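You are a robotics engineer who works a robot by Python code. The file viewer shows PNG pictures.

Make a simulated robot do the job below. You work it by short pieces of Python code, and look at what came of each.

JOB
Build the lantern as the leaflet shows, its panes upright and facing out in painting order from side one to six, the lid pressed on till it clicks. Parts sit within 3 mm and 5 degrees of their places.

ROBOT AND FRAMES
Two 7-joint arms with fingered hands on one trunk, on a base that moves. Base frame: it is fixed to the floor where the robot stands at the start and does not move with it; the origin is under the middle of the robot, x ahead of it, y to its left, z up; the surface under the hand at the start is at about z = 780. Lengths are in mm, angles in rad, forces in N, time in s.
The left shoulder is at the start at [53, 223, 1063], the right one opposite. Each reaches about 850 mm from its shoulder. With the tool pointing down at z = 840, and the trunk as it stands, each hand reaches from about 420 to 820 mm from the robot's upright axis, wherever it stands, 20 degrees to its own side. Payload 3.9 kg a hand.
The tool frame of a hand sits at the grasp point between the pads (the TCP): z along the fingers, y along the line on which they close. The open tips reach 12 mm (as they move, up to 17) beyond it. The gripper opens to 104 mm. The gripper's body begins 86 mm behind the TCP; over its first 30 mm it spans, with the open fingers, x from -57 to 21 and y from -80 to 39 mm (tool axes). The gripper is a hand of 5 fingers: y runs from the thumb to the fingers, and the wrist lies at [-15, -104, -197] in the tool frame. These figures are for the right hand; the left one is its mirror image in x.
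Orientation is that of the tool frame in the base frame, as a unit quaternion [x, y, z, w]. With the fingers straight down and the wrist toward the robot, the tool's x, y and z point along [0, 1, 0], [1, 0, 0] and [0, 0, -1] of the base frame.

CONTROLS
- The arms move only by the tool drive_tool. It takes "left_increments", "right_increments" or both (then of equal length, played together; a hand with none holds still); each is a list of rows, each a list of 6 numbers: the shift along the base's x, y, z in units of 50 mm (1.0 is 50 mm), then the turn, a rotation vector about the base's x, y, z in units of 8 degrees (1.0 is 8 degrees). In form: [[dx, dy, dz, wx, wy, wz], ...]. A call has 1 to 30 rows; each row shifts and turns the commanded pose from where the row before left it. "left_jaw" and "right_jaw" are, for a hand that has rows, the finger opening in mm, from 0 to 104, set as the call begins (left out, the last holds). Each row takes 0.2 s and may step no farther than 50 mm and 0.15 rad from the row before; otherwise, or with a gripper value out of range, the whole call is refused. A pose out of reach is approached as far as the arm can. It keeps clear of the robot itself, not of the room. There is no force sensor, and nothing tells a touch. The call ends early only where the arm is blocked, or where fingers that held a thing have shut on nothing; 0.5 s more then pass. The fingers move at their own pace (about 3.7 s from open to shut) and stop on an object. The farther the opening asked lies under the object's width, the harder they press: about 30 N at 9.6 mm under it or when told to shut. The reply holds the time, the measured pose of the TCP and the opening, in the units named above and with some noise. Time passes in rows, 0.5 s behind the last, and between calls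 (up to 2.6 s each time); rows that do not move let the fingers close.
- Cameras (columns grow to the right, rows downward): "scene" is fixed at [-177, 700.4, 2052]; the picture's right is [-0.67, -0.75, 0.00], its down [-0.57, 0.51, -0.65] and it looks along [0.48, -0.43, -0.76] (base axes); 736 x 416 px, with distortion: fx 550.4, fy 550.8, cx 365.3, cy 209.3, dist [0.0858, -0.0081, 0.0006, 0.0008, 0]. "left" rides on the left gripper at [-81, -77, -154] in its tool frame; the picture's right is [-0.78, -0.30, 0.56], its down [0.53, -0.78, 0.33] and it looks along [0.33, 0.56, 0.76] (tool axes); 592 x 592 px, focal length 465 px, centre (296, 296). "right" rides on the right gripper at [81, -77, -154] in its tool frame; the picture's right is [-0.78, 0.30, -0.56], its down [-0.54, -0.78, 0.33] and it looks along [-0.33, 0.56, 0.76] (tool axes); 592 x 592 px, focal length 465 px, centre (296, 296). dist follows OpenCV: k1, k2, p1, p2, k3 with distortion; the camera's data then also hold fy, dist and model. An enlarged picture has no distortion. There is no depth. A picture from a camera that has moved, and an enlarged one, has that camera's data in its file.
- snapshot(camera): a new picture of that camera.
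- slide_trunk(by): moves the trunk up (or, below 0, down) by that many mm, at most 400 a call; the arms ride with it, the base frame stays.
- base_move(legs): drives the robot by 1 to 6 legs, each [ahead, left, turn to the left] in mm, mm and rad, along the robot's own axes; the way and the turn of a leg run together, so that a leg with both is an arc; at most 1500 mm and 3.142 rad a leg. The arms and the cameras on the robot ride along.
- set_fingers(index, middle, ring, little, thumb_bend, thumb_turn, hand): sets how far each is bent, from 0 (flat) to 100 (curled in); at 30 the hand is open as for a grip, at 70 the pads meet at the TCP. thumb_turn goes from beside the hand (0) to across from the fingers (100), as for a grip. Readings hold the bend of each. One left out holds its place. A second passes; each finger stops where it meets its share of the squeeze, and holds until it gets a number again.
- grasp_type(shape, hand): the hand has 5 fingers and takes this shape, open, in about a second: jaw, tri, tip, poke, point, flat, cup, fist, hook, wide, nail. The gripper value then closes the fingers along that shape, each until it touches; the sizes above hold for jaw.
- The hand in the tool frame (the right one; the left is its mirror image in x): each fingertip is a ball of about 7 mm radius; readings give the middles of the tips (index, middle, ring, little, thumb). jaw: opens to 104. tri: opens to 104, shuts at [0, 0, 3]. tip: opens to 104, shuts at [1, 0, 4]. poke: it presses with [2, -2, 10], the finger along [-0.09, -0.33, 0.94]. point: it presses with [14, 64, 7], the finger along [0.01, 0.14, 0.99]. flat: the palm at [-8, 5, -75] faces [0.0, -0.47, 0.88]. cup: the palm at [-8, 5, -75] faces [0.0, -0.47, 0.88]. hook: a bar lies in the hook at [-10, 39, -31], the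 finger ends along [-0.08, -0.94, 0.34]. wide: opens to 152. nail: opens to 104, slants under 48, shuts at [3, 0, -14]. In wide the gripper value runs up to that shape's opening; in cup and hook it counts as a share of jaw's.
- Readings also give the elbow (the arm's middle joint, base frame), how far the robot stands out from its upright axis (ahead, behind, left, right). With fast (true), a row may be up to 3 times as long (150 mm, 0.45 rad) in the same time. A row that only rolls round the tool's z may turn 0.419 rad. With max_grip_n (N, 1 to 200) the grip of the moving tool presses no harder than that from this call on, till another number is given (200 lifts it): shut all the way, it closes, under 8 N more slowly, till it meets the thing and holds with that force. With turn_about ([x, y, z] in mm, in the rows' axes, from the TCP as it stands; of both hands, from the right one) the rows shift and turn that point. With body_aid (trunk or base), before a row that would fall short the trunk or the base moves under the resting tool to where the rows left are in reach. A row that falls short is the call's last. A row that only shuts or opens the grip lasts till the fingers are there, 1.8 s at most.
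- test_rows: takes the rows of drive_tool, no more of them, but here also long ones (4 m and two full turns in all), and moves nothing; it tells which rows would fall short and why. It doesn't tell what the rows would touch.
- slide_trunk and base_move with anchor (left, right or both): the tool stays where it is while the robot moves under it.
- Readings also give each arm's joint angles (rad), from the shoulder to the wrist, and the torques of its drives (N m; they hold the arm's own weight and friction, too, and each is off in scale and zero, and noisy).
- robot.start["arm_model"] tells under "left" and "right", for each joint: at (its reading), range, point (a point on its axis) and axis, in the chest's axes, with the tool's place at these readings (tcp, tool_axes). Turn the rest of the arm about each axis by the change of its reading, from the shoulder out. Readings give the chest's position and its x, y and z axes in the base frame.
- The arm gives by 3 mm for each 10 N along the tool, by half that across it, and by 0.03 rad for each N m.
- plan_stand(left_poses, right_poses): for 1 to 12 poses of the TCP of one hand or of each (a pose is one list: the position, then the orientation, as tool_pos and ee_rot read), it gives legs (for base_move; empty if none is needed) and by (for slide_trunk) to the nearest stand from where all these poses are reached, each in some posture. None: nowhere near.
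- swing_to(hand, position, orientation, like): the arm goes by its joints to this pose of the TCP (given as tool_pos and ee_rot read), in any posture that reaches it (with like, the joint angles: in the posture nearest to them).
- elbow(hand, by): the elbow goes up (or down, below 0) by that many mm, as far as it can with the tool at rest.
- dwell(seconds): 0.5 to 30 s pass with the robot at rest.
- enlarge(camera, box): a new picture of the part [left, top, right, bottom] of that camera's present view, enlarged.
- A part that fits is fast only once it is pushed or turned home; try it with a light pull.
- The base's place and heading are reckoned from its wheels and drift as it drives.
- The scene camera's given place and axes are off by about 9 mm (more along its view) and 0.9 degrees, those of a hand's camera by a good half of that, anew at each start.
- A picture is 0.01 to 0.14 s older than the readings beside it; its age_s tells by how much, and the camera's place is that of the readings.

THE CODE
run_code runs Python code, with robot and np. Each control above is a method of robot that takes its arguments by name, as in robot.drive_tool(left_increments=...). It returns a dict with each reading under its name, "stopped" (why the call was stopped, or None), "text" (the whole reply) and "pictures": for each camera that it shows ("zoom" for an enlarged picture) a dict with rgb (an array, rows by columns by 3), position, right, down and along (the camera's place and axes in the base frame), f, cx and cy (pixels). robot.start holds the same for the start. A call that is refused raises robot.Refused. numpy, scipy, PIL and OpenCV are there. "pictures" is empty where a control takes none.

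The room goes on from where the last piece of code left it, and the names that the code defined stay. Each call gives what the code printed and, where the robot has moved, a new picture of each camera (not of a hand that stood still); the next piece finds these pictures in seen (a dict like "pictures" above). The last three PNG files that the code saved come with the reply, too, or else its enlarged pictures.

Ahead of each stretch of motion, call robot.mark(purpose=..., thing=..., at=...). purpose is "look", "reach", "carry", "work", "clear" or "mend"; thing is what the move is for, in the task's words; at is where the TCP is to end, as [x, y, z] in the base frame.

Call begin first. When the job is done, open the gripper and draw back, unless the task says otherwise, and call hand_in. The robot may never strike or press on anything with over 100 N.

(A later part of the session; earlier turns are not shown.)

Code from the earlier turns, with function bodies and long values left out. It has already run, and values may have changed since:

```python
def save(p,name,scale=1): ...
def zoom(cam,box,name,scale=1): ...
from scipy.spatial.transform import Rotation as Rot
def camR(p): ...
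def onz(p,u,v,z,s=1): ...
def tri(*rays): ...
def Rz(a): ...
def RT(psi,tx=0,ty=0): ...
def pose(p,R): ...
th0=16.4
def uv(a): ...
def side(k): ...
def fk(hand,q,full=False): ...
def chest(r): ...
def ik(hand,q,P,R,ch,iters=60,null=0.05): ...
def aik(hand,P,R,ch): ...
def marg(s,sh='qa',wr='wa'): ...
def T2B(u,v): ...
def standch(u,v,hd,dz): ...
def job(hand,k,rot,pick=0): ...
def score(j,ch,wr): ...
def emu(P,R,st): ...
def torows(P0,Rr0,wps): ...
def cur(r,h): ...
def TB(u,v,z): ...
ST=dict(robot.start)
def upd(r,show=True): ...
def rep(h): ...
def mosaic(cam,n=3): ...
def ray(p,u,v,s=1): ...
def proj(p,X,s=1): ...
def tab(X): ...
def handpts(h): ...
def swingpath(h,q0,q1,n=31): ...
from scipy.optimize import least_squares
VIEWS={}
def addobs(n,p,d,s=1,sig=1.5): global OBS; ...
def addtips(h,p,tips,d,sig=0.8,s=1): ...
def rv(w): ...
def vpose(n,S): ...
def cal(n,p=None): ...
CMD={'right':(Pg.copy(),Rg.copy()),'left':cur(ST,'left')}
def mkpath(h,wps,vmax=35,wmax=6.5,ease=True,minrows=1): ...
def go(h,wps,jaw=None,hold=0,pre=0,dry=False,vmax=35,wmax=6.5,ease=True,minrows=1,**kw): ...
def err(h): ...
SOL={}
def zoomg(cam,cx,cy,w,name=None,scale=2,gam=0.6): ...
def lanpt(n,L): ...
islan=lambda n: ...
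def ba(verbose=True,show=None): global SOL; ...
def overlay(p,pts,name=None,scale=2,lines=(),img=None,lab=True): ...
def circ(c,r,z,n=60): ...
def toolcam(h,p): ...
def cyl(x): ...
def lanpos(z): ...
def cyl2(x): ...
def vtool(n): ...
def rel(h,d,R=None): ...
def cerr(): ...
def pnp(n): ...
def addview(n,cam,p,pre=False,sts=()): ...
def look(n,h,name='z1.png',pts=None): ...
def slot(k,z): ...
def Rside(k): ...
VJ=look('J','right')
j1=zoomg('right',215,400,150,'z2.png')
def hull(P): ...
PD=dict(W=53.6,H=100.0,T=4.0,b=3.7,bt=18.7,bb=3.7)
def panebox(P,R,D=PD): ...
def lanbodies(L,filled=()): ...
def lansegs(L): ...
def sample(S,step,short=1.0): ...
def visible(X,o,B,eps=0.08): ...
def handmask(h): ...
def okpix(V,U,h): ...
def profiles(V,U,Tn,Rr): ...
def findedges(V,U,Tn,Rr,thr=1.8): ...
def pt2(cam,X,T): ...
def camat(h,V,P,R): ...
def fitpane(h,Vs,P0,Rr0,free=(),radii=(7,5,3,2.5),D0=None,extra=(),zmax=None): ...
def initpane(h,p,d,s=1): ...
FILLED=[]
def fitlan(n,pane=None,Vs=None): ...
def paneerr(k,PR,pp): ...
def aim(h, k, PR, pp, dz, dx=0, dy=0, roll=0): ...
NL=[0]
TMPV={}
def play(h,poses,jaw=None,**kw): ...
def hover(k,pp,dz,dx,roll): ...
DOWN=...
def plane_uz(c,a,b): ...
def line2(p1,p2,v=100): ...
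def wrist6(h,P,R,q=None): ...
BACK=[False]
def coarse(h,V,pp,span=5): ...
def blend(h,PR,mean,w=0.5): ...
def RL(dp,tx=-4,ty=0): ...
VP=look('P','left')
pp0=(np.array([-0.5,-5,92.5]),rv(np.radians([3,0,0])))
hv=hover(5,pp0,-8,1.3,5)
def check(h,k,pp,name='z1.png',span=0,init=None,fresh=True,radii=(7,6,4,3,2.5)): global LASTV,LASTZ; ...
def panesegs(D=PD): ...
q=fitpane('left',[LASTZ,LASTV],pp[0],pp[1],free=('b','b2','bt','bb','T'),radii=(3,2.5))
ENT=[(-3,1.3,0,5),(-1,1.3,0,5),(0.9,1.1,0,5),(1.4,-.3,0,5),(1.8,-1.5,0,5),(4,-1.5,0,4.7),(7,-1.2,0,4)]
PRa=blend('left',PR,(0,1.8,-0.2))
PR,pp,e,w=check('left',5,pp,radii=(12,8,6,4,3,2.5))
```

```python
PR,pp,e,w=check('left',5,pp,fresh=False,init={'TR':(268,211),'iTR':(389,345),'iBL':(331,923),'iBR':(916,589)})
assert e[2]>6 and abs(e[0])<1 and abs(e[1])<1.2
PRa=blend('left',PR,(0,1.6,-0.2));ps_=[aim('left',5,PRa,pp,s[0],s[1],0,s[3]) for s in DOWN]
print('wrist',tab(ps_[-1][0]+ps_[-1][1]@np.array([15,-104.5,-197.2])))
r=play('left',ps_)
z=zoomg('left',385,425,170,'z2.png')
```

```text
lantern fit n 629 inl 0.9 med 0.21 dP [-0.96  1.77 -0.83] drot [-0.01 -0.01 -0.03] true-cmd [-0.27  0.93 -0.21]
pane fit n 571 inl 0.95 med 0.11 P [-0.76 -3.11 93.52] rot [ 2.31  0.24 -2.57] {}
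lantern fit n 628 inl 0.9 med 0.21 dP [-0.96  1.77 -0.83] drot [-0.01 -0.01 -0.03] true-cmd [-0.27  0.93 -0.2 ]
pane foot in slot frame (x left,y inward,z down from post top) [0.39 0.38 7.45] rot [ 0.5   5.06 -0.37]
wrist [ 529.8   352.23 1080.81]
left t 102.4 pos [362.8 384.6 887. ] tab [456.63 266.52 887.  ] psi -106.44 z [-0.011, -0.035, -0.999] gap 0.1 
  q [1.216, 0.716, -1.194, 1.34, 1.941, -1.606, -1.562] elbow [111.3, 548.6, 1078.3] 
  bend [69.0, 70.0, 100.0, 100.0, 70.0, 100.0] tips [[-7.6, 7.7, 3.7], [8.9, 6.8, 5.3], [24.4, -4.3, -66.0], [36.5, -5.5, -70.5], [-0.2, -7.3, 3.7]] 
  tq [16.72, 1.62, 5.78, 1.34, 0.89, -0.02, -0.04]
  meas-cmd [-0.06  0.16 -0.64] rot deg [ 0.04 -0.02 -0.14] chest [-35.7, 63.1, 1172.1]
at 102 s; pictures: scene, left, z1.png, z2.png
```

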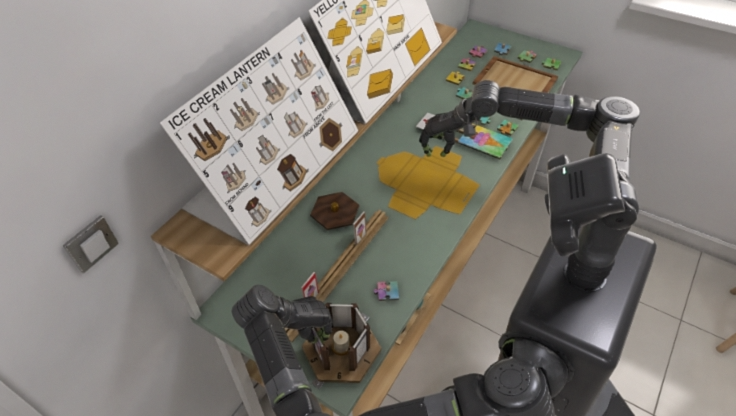

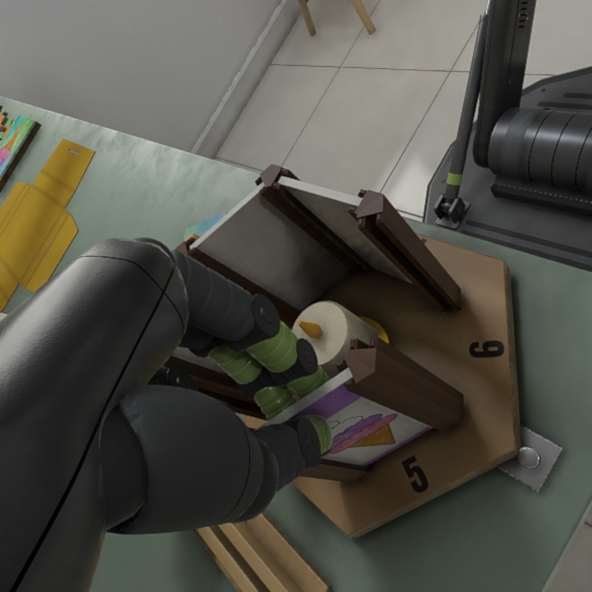

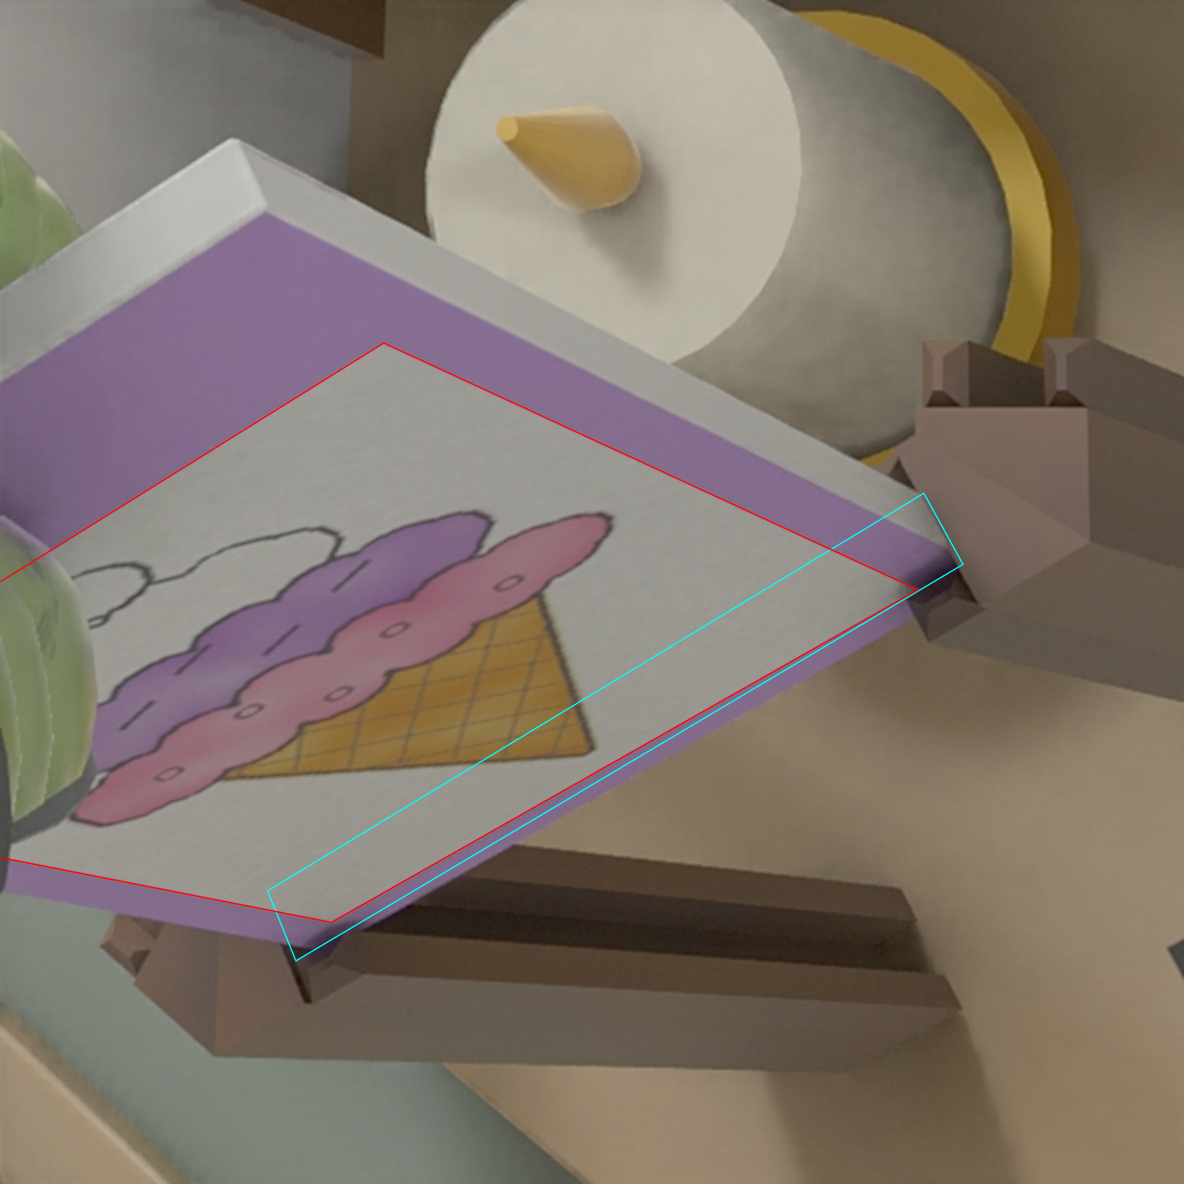

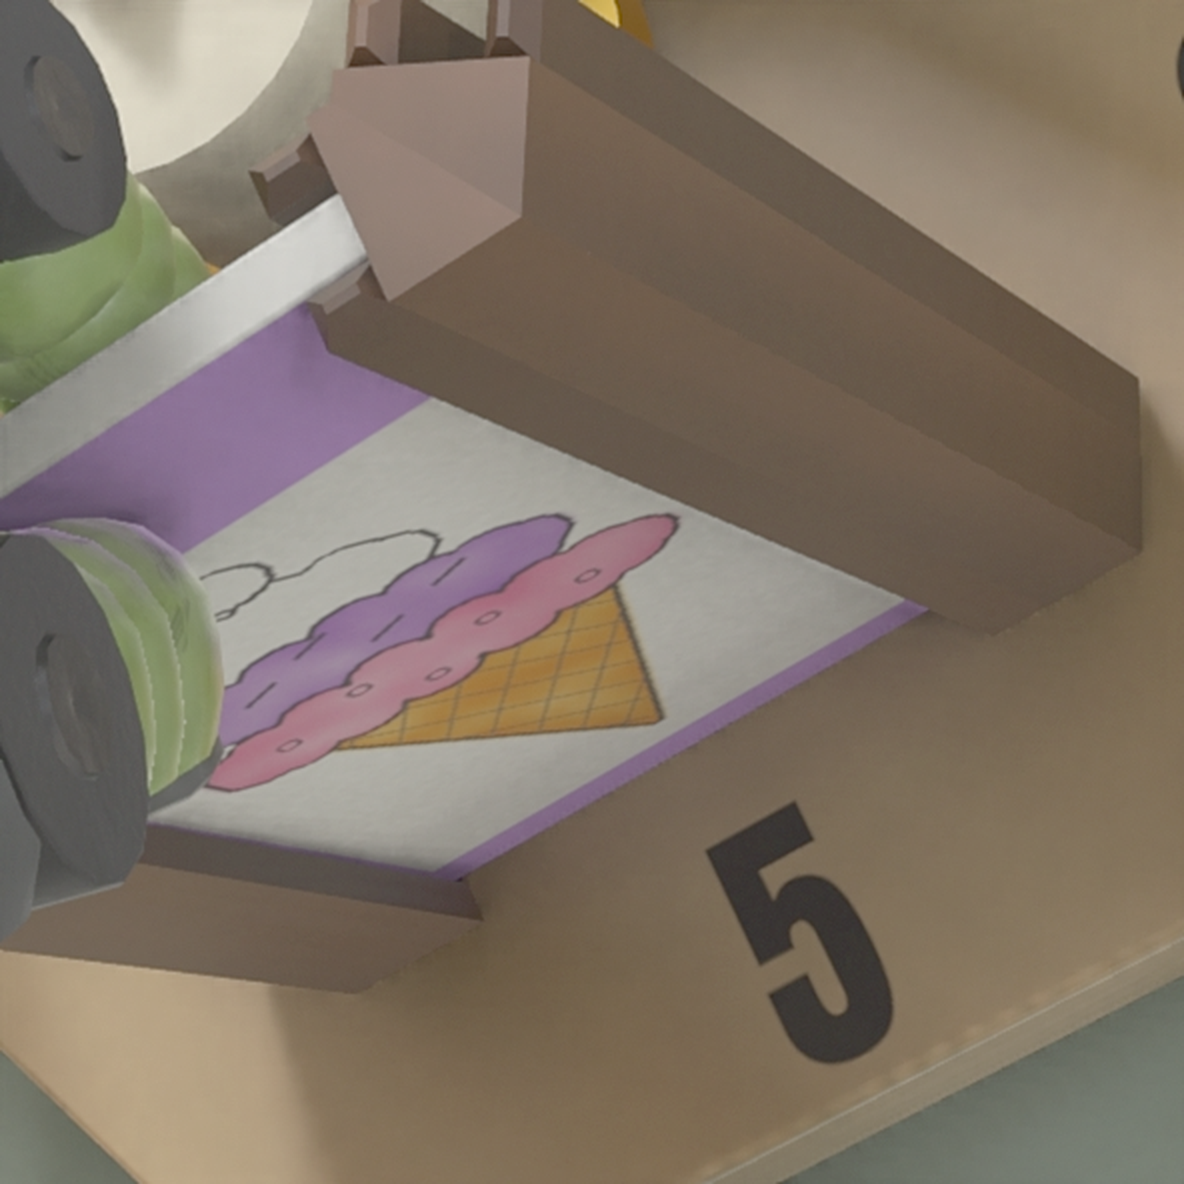

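```python
FILLED.append(5)
FLIP=[False]
def Rside(k): return RT(SOL['lan'][2]+60*(k-1)+(180 if FLIP[0] else 0))
robot.mark(purpose='reach',thing='purple pane (side four)',at=slot(5,886).tolist())
r=go('left',[],jaw=22,hold=1)
FLIP[0]=True
r=go('left',[(CMD['left'][0]+[0,0,34],CMD['left'][1],17),(slot(5,926),RT(th0-30)),(slot(5,915),Rside(5)@Rot.from_euler('x',-2,degrees=True).as_matrix())],wmax=8.2)
VQ=look('Q','left');PQ=fitlan('Q')
```

```text
left t 104.1 pos [362.9 384.7 887.3] tab [456.75 266.59 887.3 ] psi -106.44 z [-0.009, -0.035, -0.999] gap 21.7 
  q [1.216, 0.716, -1.194, 1.34, 1.941, -1.606, -1.562] elbow [112.2, 550.5, 1079.6] 
  bend [61.0, 61.0, 95.0, 97.0, 61.0, 100.0] tips [[-7.8, 18.1, 4.6], [9.1, 18.0, 3.8], [24.6, -7.0, -55.7], [36.5, -8.3, -63.2], [-0.1, -18.6, 2.9]] 
  tq [16.79, 1.83, 5.7, 1.45, 0.94, 0.01, -0.01]
  meas-cmd [ 0.07  0.22 -0.34] rot deg [-0.01 -0.12 -0.14] chest [-35.8, 63.1, 1172.1]
left t 109.8 pos [360.2 386.4 914.3] tab [454.64 268.98 914.3 ] psi 76.22 z [0.008, 0.035, -0.999] gap 21.7 
  q [1.438, 0.616, -1.566, 1.951, 0.897, -2.009, 2.272] elbow [149.8, 532.8, 1118.7] 
  bend [61.0, 61.0, 95.0, 96.0, 61.0, 100.0] tips [[-7.8, 18.1, 4.6], [9.1, 18.0, 3.8], [24.9, -6.6, -54.7], [36.9, -7.9, -62.7], [-0.1, -18.6, 2.9]] 
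  tq [15.24, 0.0, 5.92, 0.44, -0.41, -0.5, -0.06]
  meas-cmd [-0.65  1.33 -0.7 ] rot deg [ 0.07 -0.02  0.04] chest [-35.8, 62.7, 1171.8]
lantern fit n 311 inl 0.95 med 0.3 dP [ 1.31  0.82 -0.74] drot [ 0.   -0.14 -0.  ] true-cmd [ 0.87  1.25 -0.73]
at 110 s; pictures: scene, left, z1.png
```

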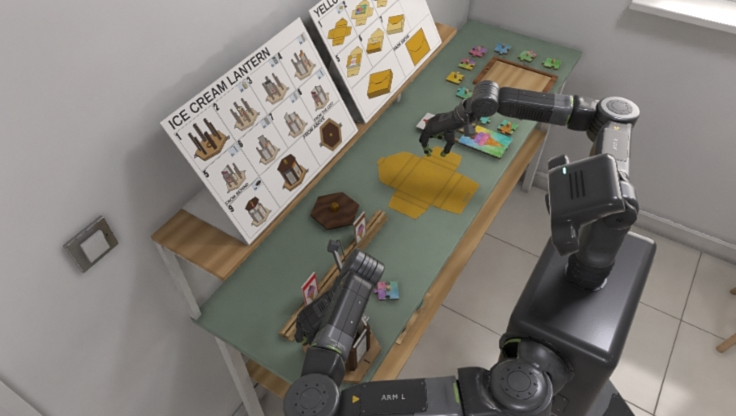

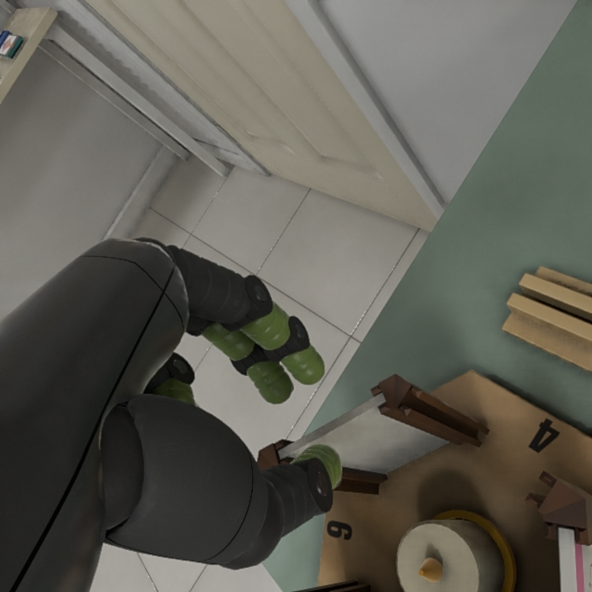

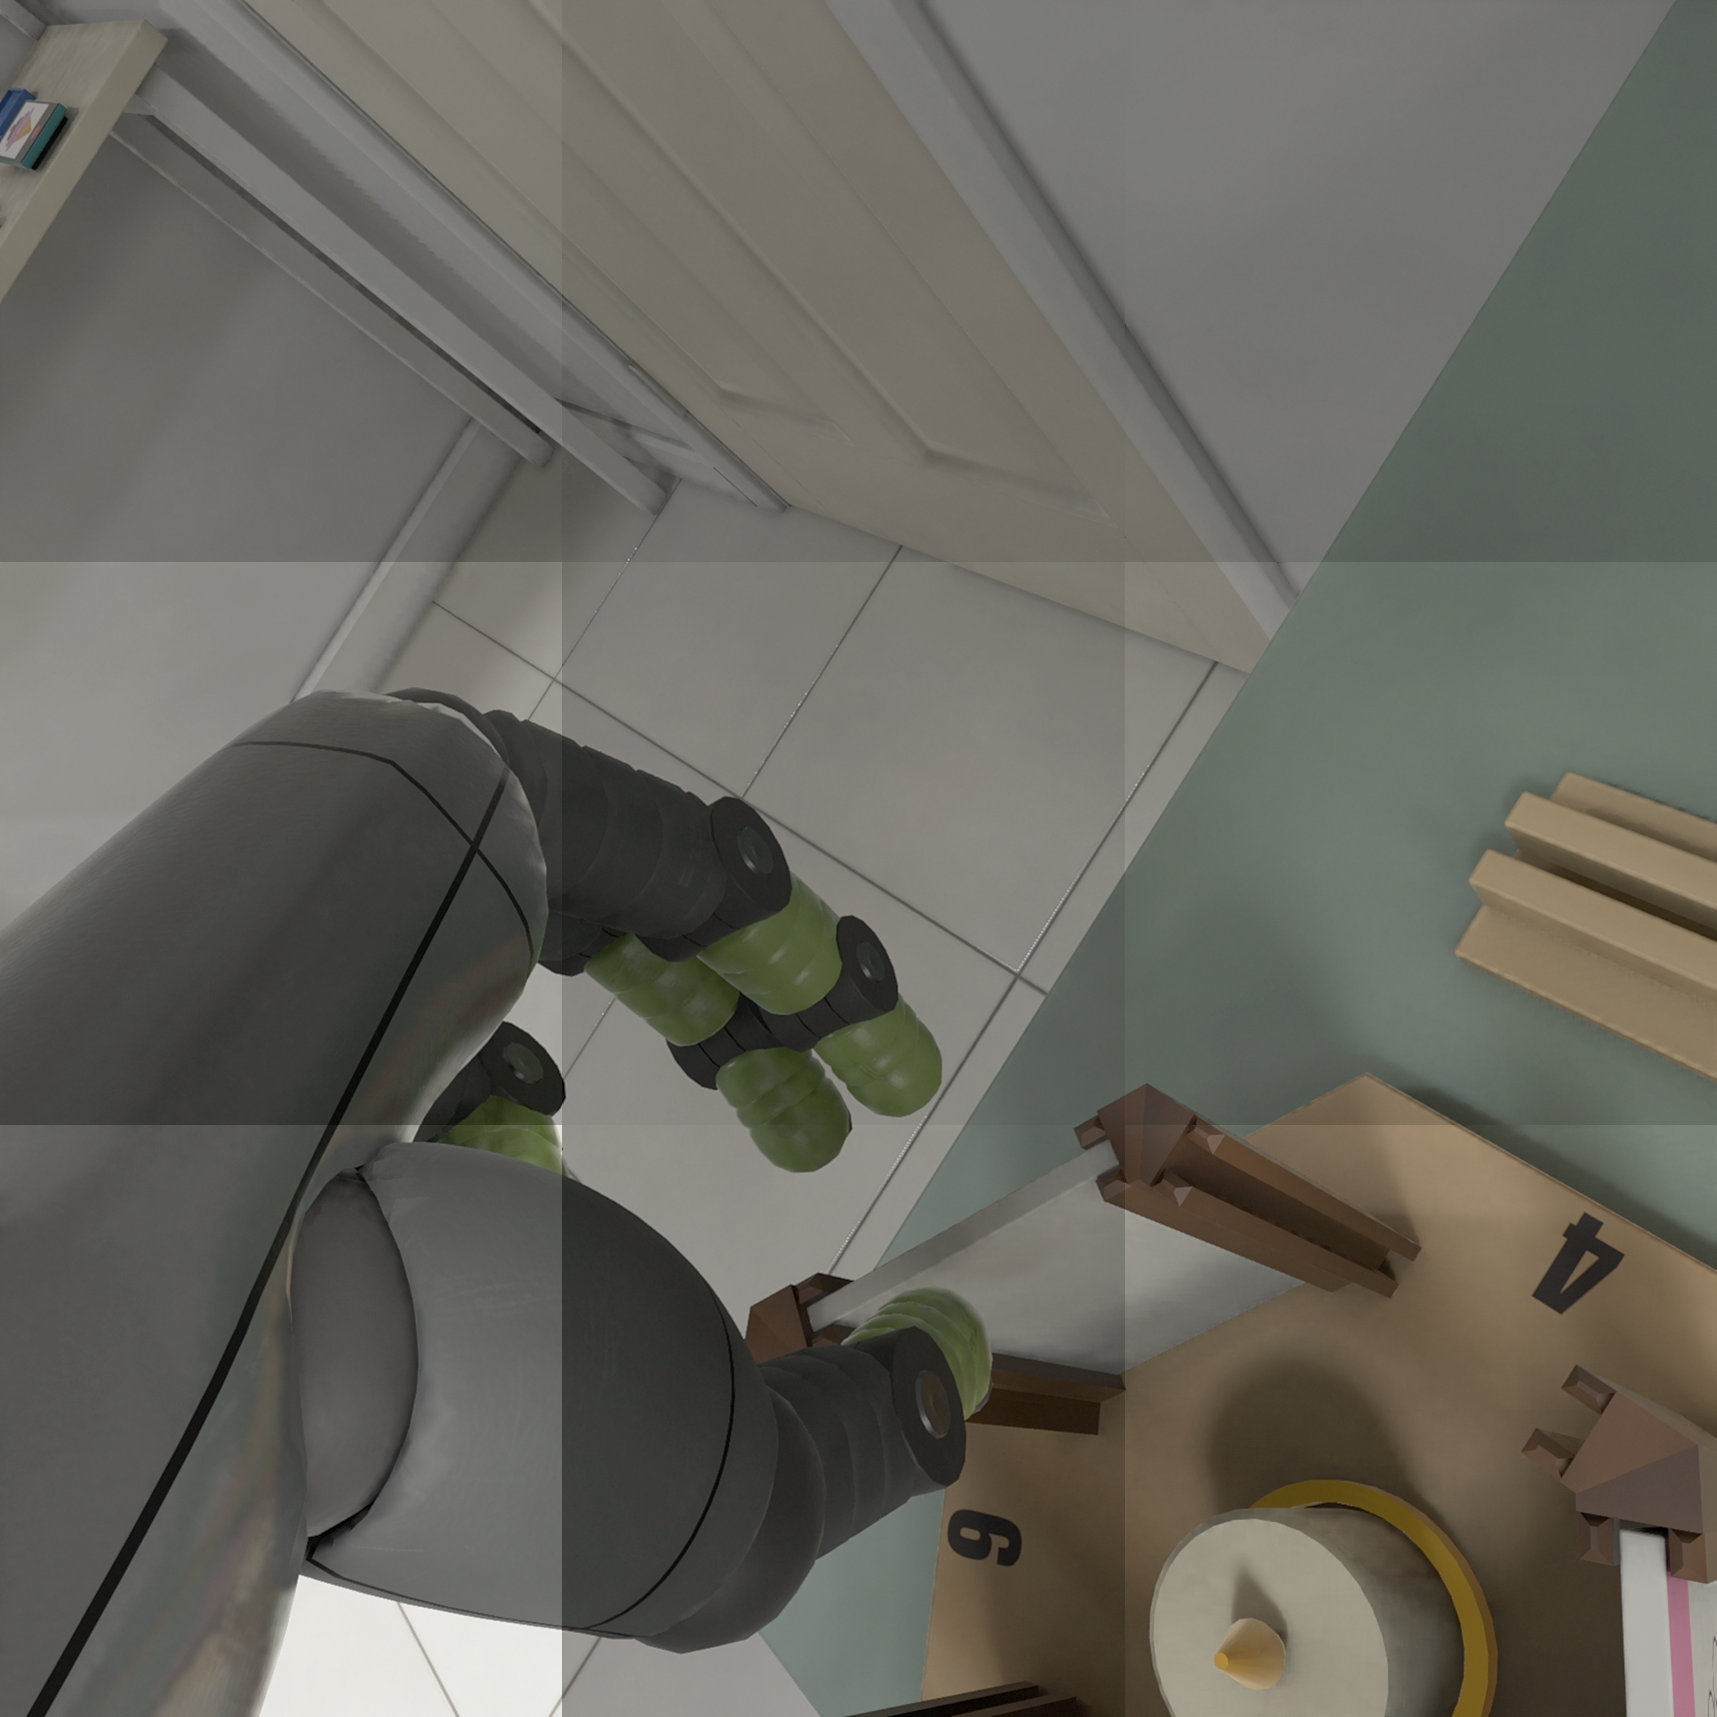

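```python
Rq=CMD['left'][1];offL=TB(0.8,1.3,-0.5)
r=go('left',[(slot(5,886)-offL,Rq)],vmax=13)
r=go('left',[],jaw=0,hold=2,max_grip_n=8)
assert ST['left_finger_gap']<5
robot.mark(purpose='carry',thing='purple pane (side four)',at=slot(4,886).tolist())
r=go('left',[(slot(5,930)-offL,Rq)],vmax=13)
z=zoomg('left',385,425,170,'z1.png')
```

```text
left t 110.9 pos [363.  384.5 885.6] tab [456.79 266.37 885.6 ] psi 76.11 z [0.01, 0.035, -0.999] gap 21.7 
  q [1.503, 0.597, -1.731, 1.93, 0.932, -1.894, 2.356] elbow [157.0, 531.7, 1137.1] 
  bend [61.0, 61.0, 95.0, 96.0, 61.0, 100.0] tips [[-7.8, 18.1, 4.6], [9.1, 18.0, 3.8], [24.9, -6.6, -54.7], [36.9, -7.9, -62.7], [-0.1, -18.6, 2.9]] 
  tq [15.14, 0.48, 5.5, 0.16, -0.51, -0.46, -0.05]
  meas-cmd [ 2.29  0.02 -0.9 ] rot deg [ 0.03 -0.12 -0.07] chest [-36.3, 62.5, 1171.2]
left t 112.5 pos [361.2 384.8 884.1] tab [455.15 267.16 884.1 ] psi 76.11 z [0.01, 0.035, -0.999] gap 0.1 
  q [1.501, 0.599, -1.731, 1.929, 0.93, -1.894, 2.354] elbow [155.5, 531.9, 1132.9] 
  bend [69.0, 70.0, 97.0, 98.0, 69.0, 100.0] tips [[-9.0, 6.1, 4.8], [9.5, 6.0, 4.5], [24.9, -6.9, -57.7], [35.8, -7.9, -64.2], [-0.8, -9.0, 3.1]] 
  tq [15.98, -1.57, 6.03, 0.93, -0.13, -0.23, -0.04]
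  meas-cmd [ 0.65  0.81 -2.4 ] rot deg [ 0.03 -0.12 -0.07] chest [-34.9, 62.7, 1170.8]
left t 114.0 pos [361.8 384.  930.4] tab [455.5  266.23 930.4 ] psi 76.09 z [0.011, 0.037, -0.999] gap 0.2 
  q [1.695, 0.59, -1.827, 1.96, 1.093, -1.859, 2.384] elbow [159.5, 527.4, 1190.6] 
  bend [70.0, 70.0, 100.0, 100.0, 68.0, 100.0] tips [[-8.6, 4.9, 4.1], [9.5, 6.0, 4.5], [24.7, -5.6, -65.8], [37.5, -4.2, -70.3], [0.2, -9.4, 2.3]] 
  tq [16.15, -2.09, 6.4, 0.19, -0.01, -0.16, -0.08]
  meas-cmd [ 1.   -0.12 -0.1 ] rot deg [ 0.14 -0.17 -0.09] chest [-36.3, 63.4, 1173.1]
at 114 s; pictures: scene, left, z1.png
```

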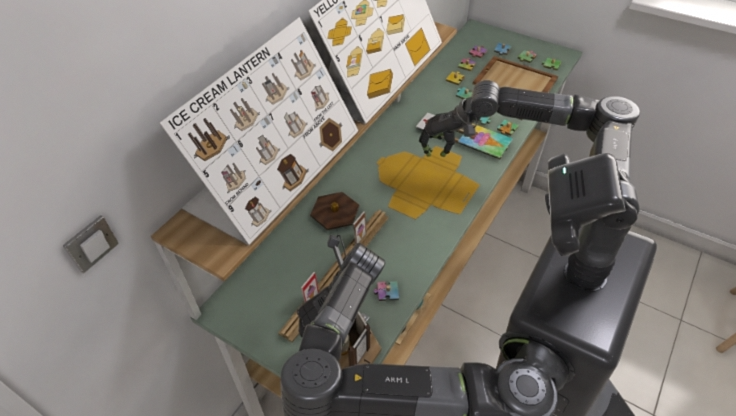

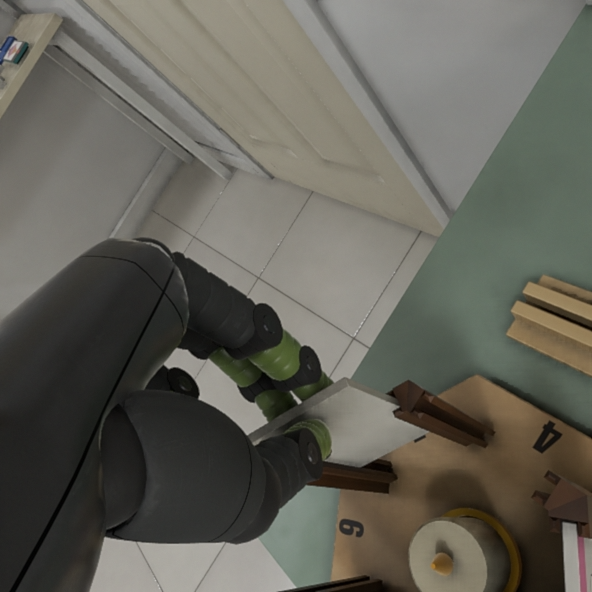

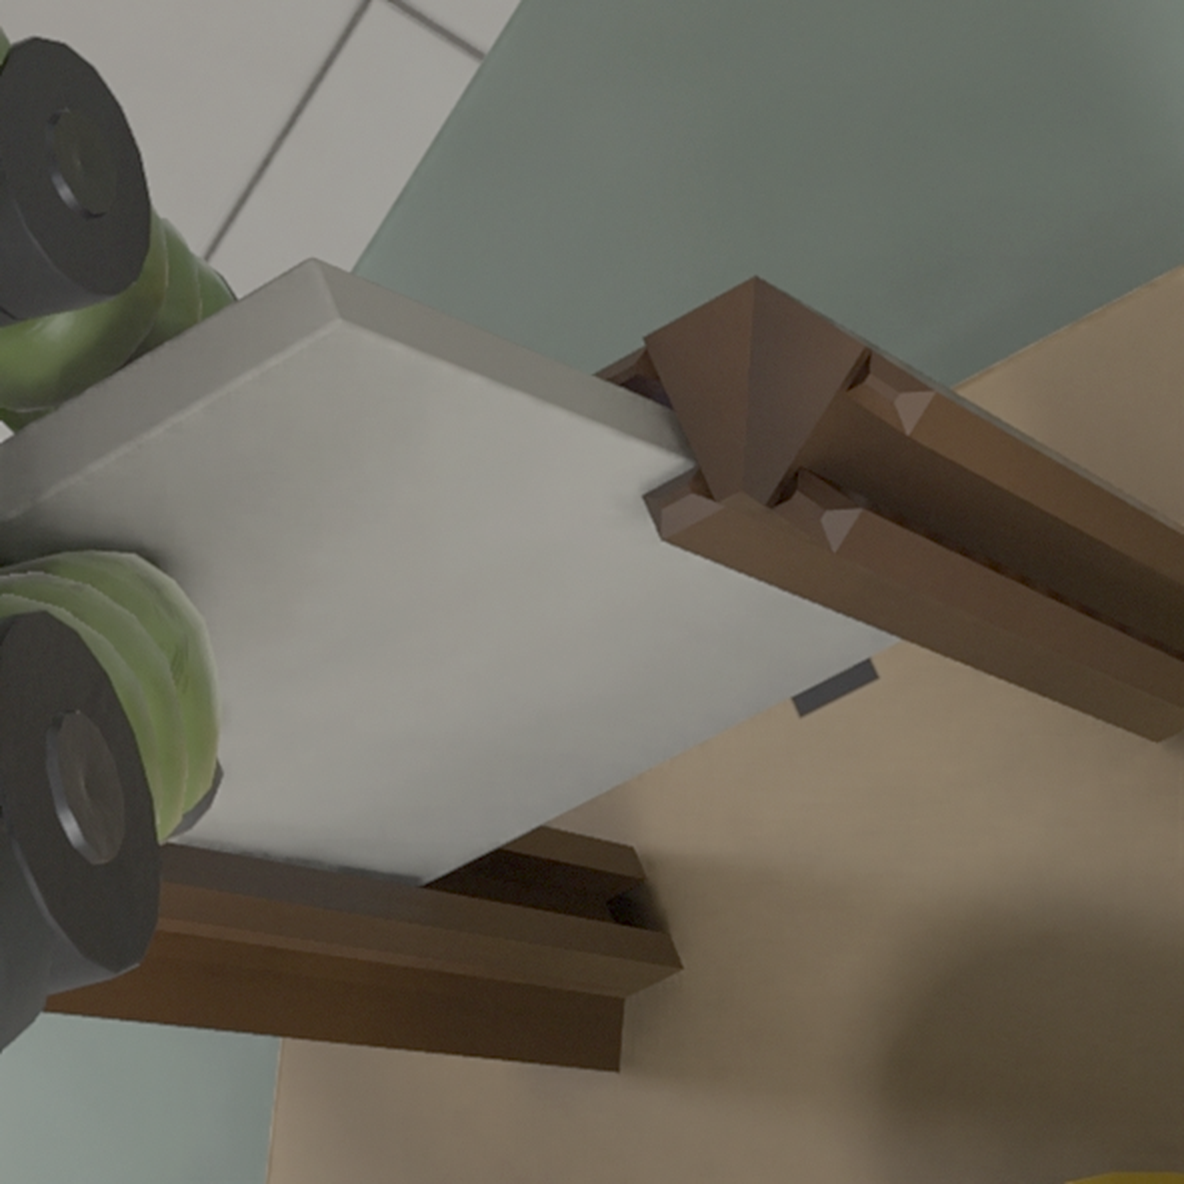

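```python
FILLED.remove(5);BACK[0]=True
pp0=(np.array([0.5,-6,91.5]),rv(np.radians([2.7,0,0])))
hv=hover(4,pp0,-8,1.3,5)
r=go('left',[(slot(5,985)-offL,Rq,17),(slot(5,1003)-offL,Rq,17),((slot(5,1012)+slot(4,1012))/2,RT(th0+30,-2,2.5)),(hv[0]-TB(0.3,1.2,0),hv[1])],wmax=7.2)
PR,pp,e,w=check('left',4,pp0,radii=(12,8,6,4,3,2.5))
```

```text
left t 117.1 pos [405.7 337.7 994.7] tab [484.54 209.41 994.7 ] psi 15.91 z [0.022, 0.096, -0.995] gap 0.0 
  q [2.002, 0.672, -1.97, 2.058, 1.044, -1.251, 1.478] elbow [119.6, 543.3, 1260.4] 
  bend [70.0, 70.0, 100.0, 100.0, 68.0, 100.0] tips [[-8.6, 4.9, 4.1], [9.4, 4.9, 4.4], [24.7, -5.6, -65.8], [37.5, -4.2, -70.3], [0.2, -9.4, 2.3]] 
  tq [14.88, -1.09, 6.23, -1.64, -0.72, 0.08, 0.05]
  meas-cmd [ 0.1  -1.27 -0.47] rot deg [-0.07 -0.05 -0.03] chest [-34.7, 63.3, 1170.9]
lantern fit n 395 inl 0.95 med 0.19 dP [0.98 1.28 0.08] drot [0.06 0.04 0.05] true-cmd [ 0.75 -0.24 -0.58]
pane fit n 375 inl 0.99 med 0.16 P [-1.15 -7.   91.59] rot [ 3.39 -1.46 -0.1 ] {}
lantern fit n 388 inl 0.95 med 0.19 dP [0.97 1.28 0.07] drot [0.06 0.04 0.05] true-cmd [ 0.75 -0.24 -0.59]
pane foot in slot frame (x left,y inward,z down from post top) [-1.72 -0.44 -7.13] rot [ 0.62  3.57 -0.11]
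at 117 s; pictures: scene, left, z1.png
```

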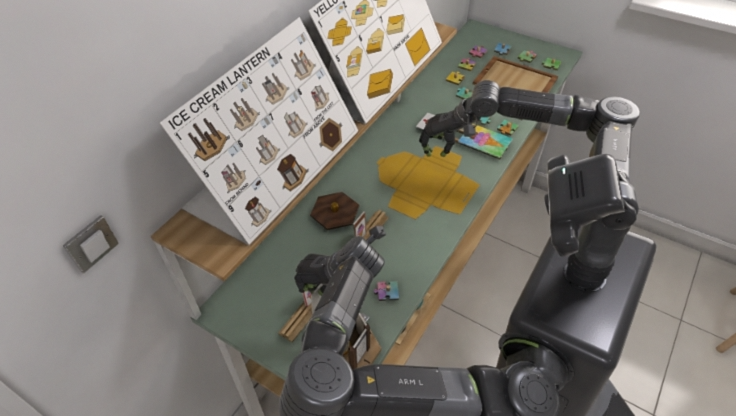

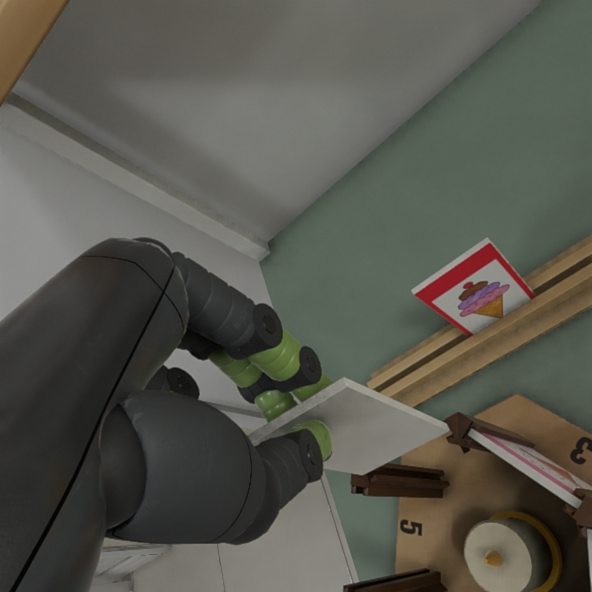

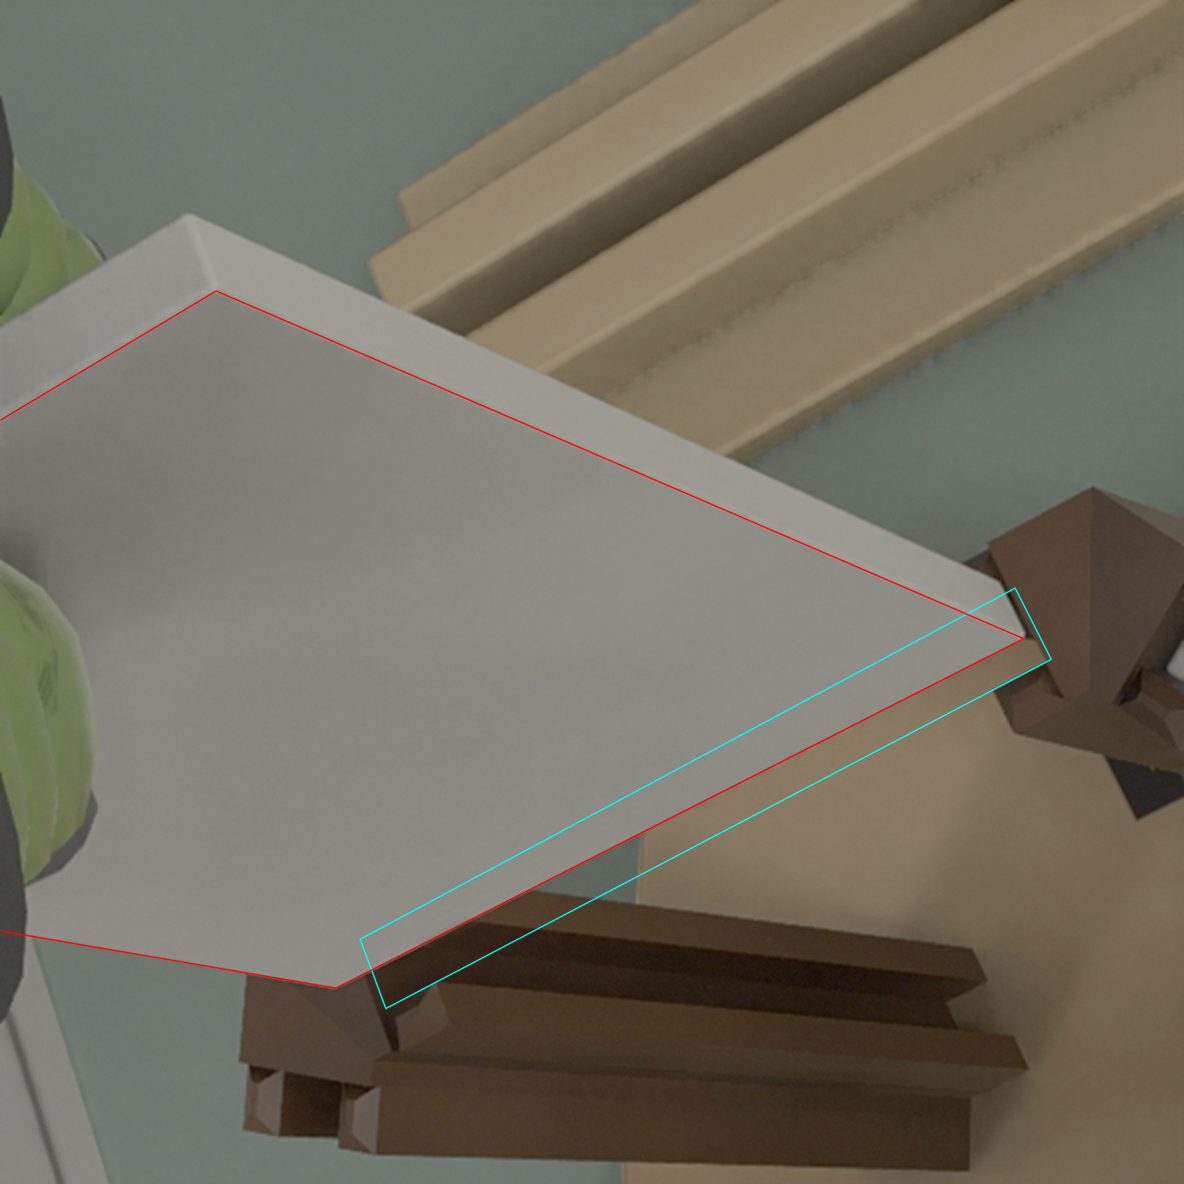

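```python
PRa=blend('left',PR,(0.6,0.8,-0.3))
seq=[(-6.2,0,0,4.2),(-4.8,1.2,.2,4.9)]+[(s[0],s[1],0.3,s[3]) for s in ENT]
r=play('left',[aim('left',4,PRa,pp,*s) for s in seq])
def guess(pp,droll): 
    G=pp[0]-pp[1][:,2]*88;R=rv(np.radians([0.3,droll,0]))@pp[1];return (G+R[:,2]*88,R)
PR,pp,e,w=check('left',4,guess(pp,0.8),radii=(12,8,6,4,3,2.5))
```

```text
left t 119.3 pos [405.2 338.6 979.5] tab [484.31 210.42 979.5 ] psi 15.65 z [0.027, 0.105, -0.994] gap 0.0 
  q [1.97, 0.667, -1.984, 2.066, 0.995, -1.251, 1.503] elbow [128.1, 544.1, 1256.3] 
  bend [70.0, 70.0, 100.0, 100.0, 68.0, 100.0] tips [[-8.6, 4.9, 4.1], [9.4, 4.9, 4.4], [24.7, -5.6, -65.8], [37.5, -4.2, -70.3], [0.2, -9.4, 2.3]] 
  tq [15.08, -1.42, 6.08, -1.32, -0.72, 0.07, 0.07]
  meas-cmd [ 0.06  0.42 -1.36] rot deg [-0.05  0.19 -0.13] chest [-34.9, 63.6, 1170.9]
lantern fit n 372 inl 0.77 med 0.46 dP [0. 0. 0.] drot [0. 0. 0.] true-cmd [-0.13  0.61 -0.48]
pane fit n 342 inl 0.98 med 0.15 P [ 0.11 -6.48 91.33] rot [ 2.97 -0.56 -0.18] {}
lantern fit n 375 inl 0.77 med 0.46 dP [0. 0. 0.] drot [0. 0. 0.] true-cmd [-0.13  0.61 -0.48]
pane foot in slot frame (x left,y inward,z down from post top) [ 0.28 -0.36  6.62] rot [-0.19  4.85  0.04]
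at 119 s; pictures: scene, left, z1.png
```

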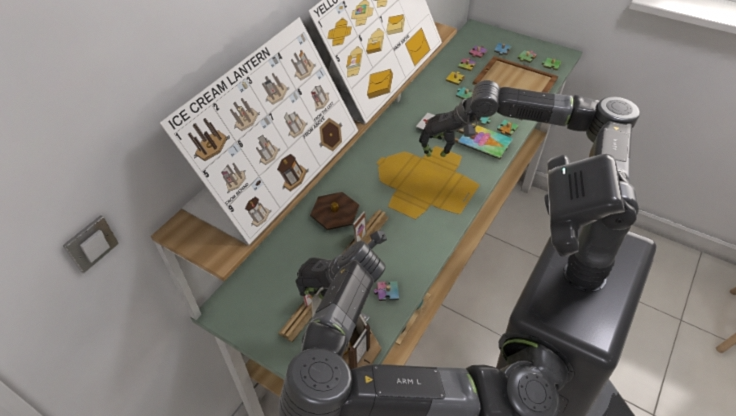

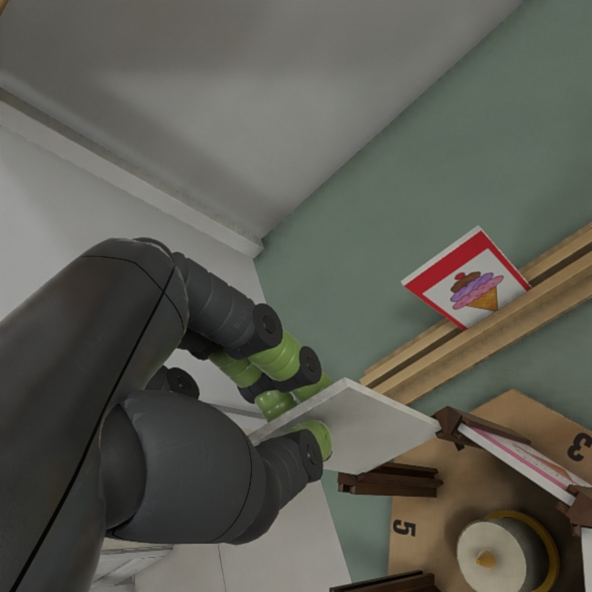

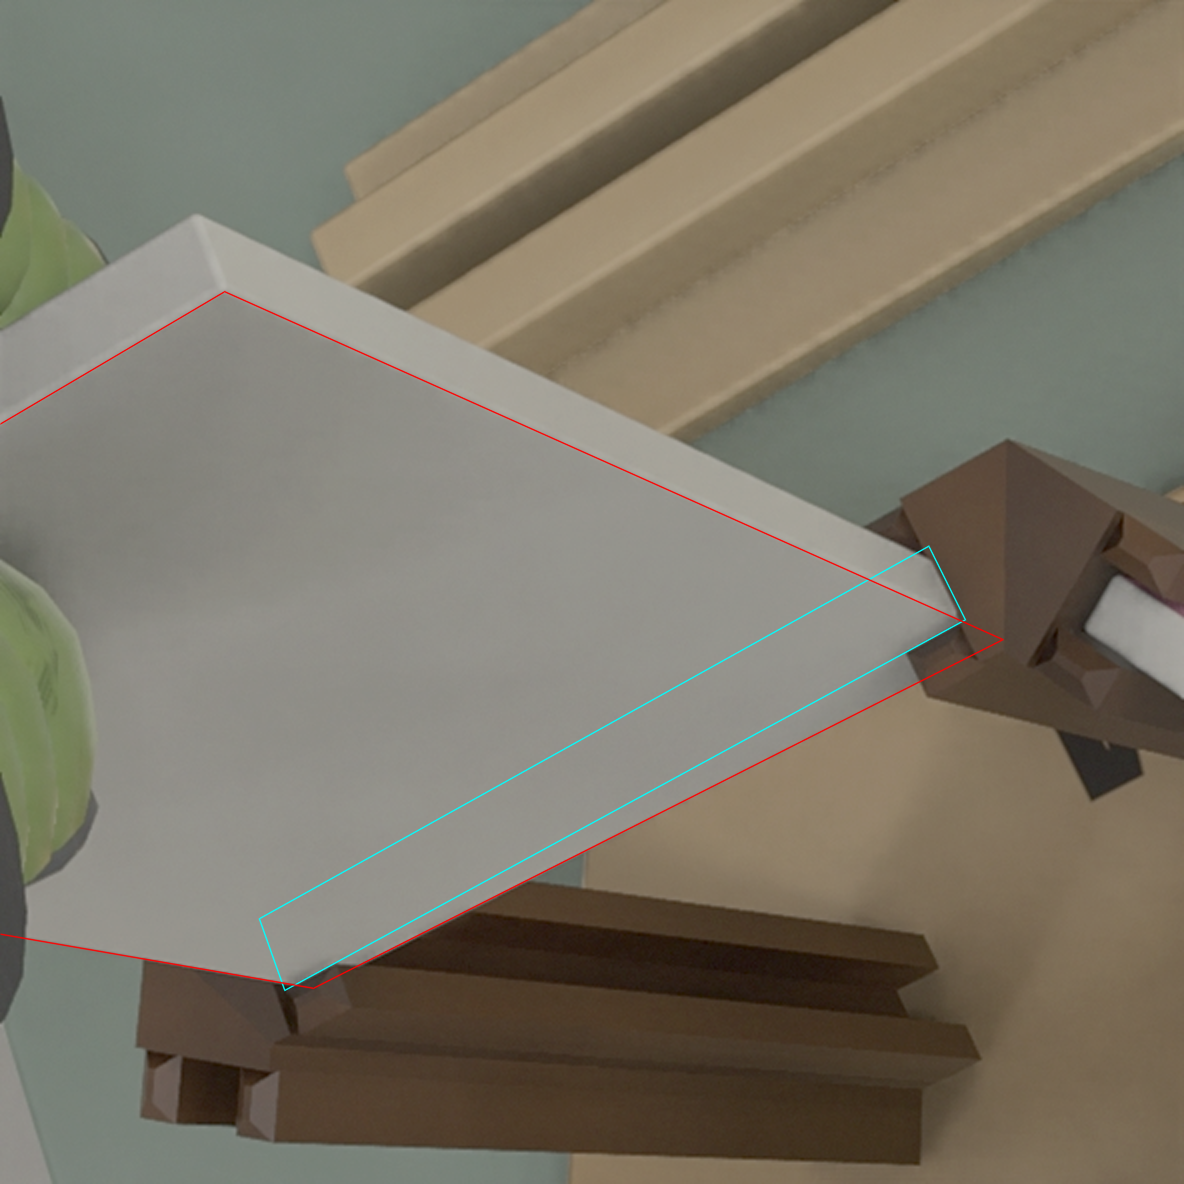

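```python
_lsq=least_squares
def least_squares(f,x0,**kw):
    x0=np.array(x0,float)
    if np.linalg.norm(x0)<1e-6: x0=x0*0
    return _lsq(f,x0,**kw)
PR,pp,e,w=check('left',4,pp,fresh=False,radii=(3,2.5),name=None)
PRa=blend('left',PR,(0.6,0.6,-0.4));ps_=[aim('left',4,PRa,pp,s[0],s[1],0,s[3]) for s in DOWN]
r=play('left',ps_)
z=zoomg('left',385,425,170,'z1.png')
```

```text
lantern fit n 376 inl 0.95 med 0.19 dP [ 0.1  -0.11 -0.06] drot [0.08 0.08 0.  ] true-cmd [-0.03  0.5  -0.54]
pane fit n 342 inl 0.98 med 0.15 P [ 0.11 -6.48 91.33] rot [ 2.97 -0.56 -0.18] {}
lantern fit n 376 inl 0.95 med 0.19 dP [ 0.1  -0.11 -0.06] drot [0.08 0.08 0.  ] true-cmd [-0.03  0.5  -0.54]
pane foot in slot frame (x left,y inward,z down from post top) [ 0.34 -0.35  6.66] rot [-0.14  4.95  0.04]
left t 121.6 pos [403.9 346.3 884.8] tab [485.24 218.17 884.8 ] psi 15.92 z [0.052, 0.029, -0.998] gap 0.0 
  q [1.758, 0.71, -2.065, 2.039, 0.709, -1.105, 1.644] elbow [127.0, 554.3, 1199.8] 
  bend [70.0, 70.0, 100.0, 100.0, 69.0, 100.0] tips [[-8.6, 4.9, 4.1], [9.4, 4.9, 4.4], [25.7, -5.4, -66.0], [37.5, -4.2, -70.3], [-0.1, -9.0, 2.4]] 
  tq [14.93, -1.16, 5.6, -0.24, -0.65, -0.3, -0.01]
  meas-cmd [ 0.7   0.67 -1.08] rot deg [ 0.29 -0.11 -0.17] chest [-34.9, 63.4, 1171.1]
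at 122 s; pictures: scene, left, z1.png
```

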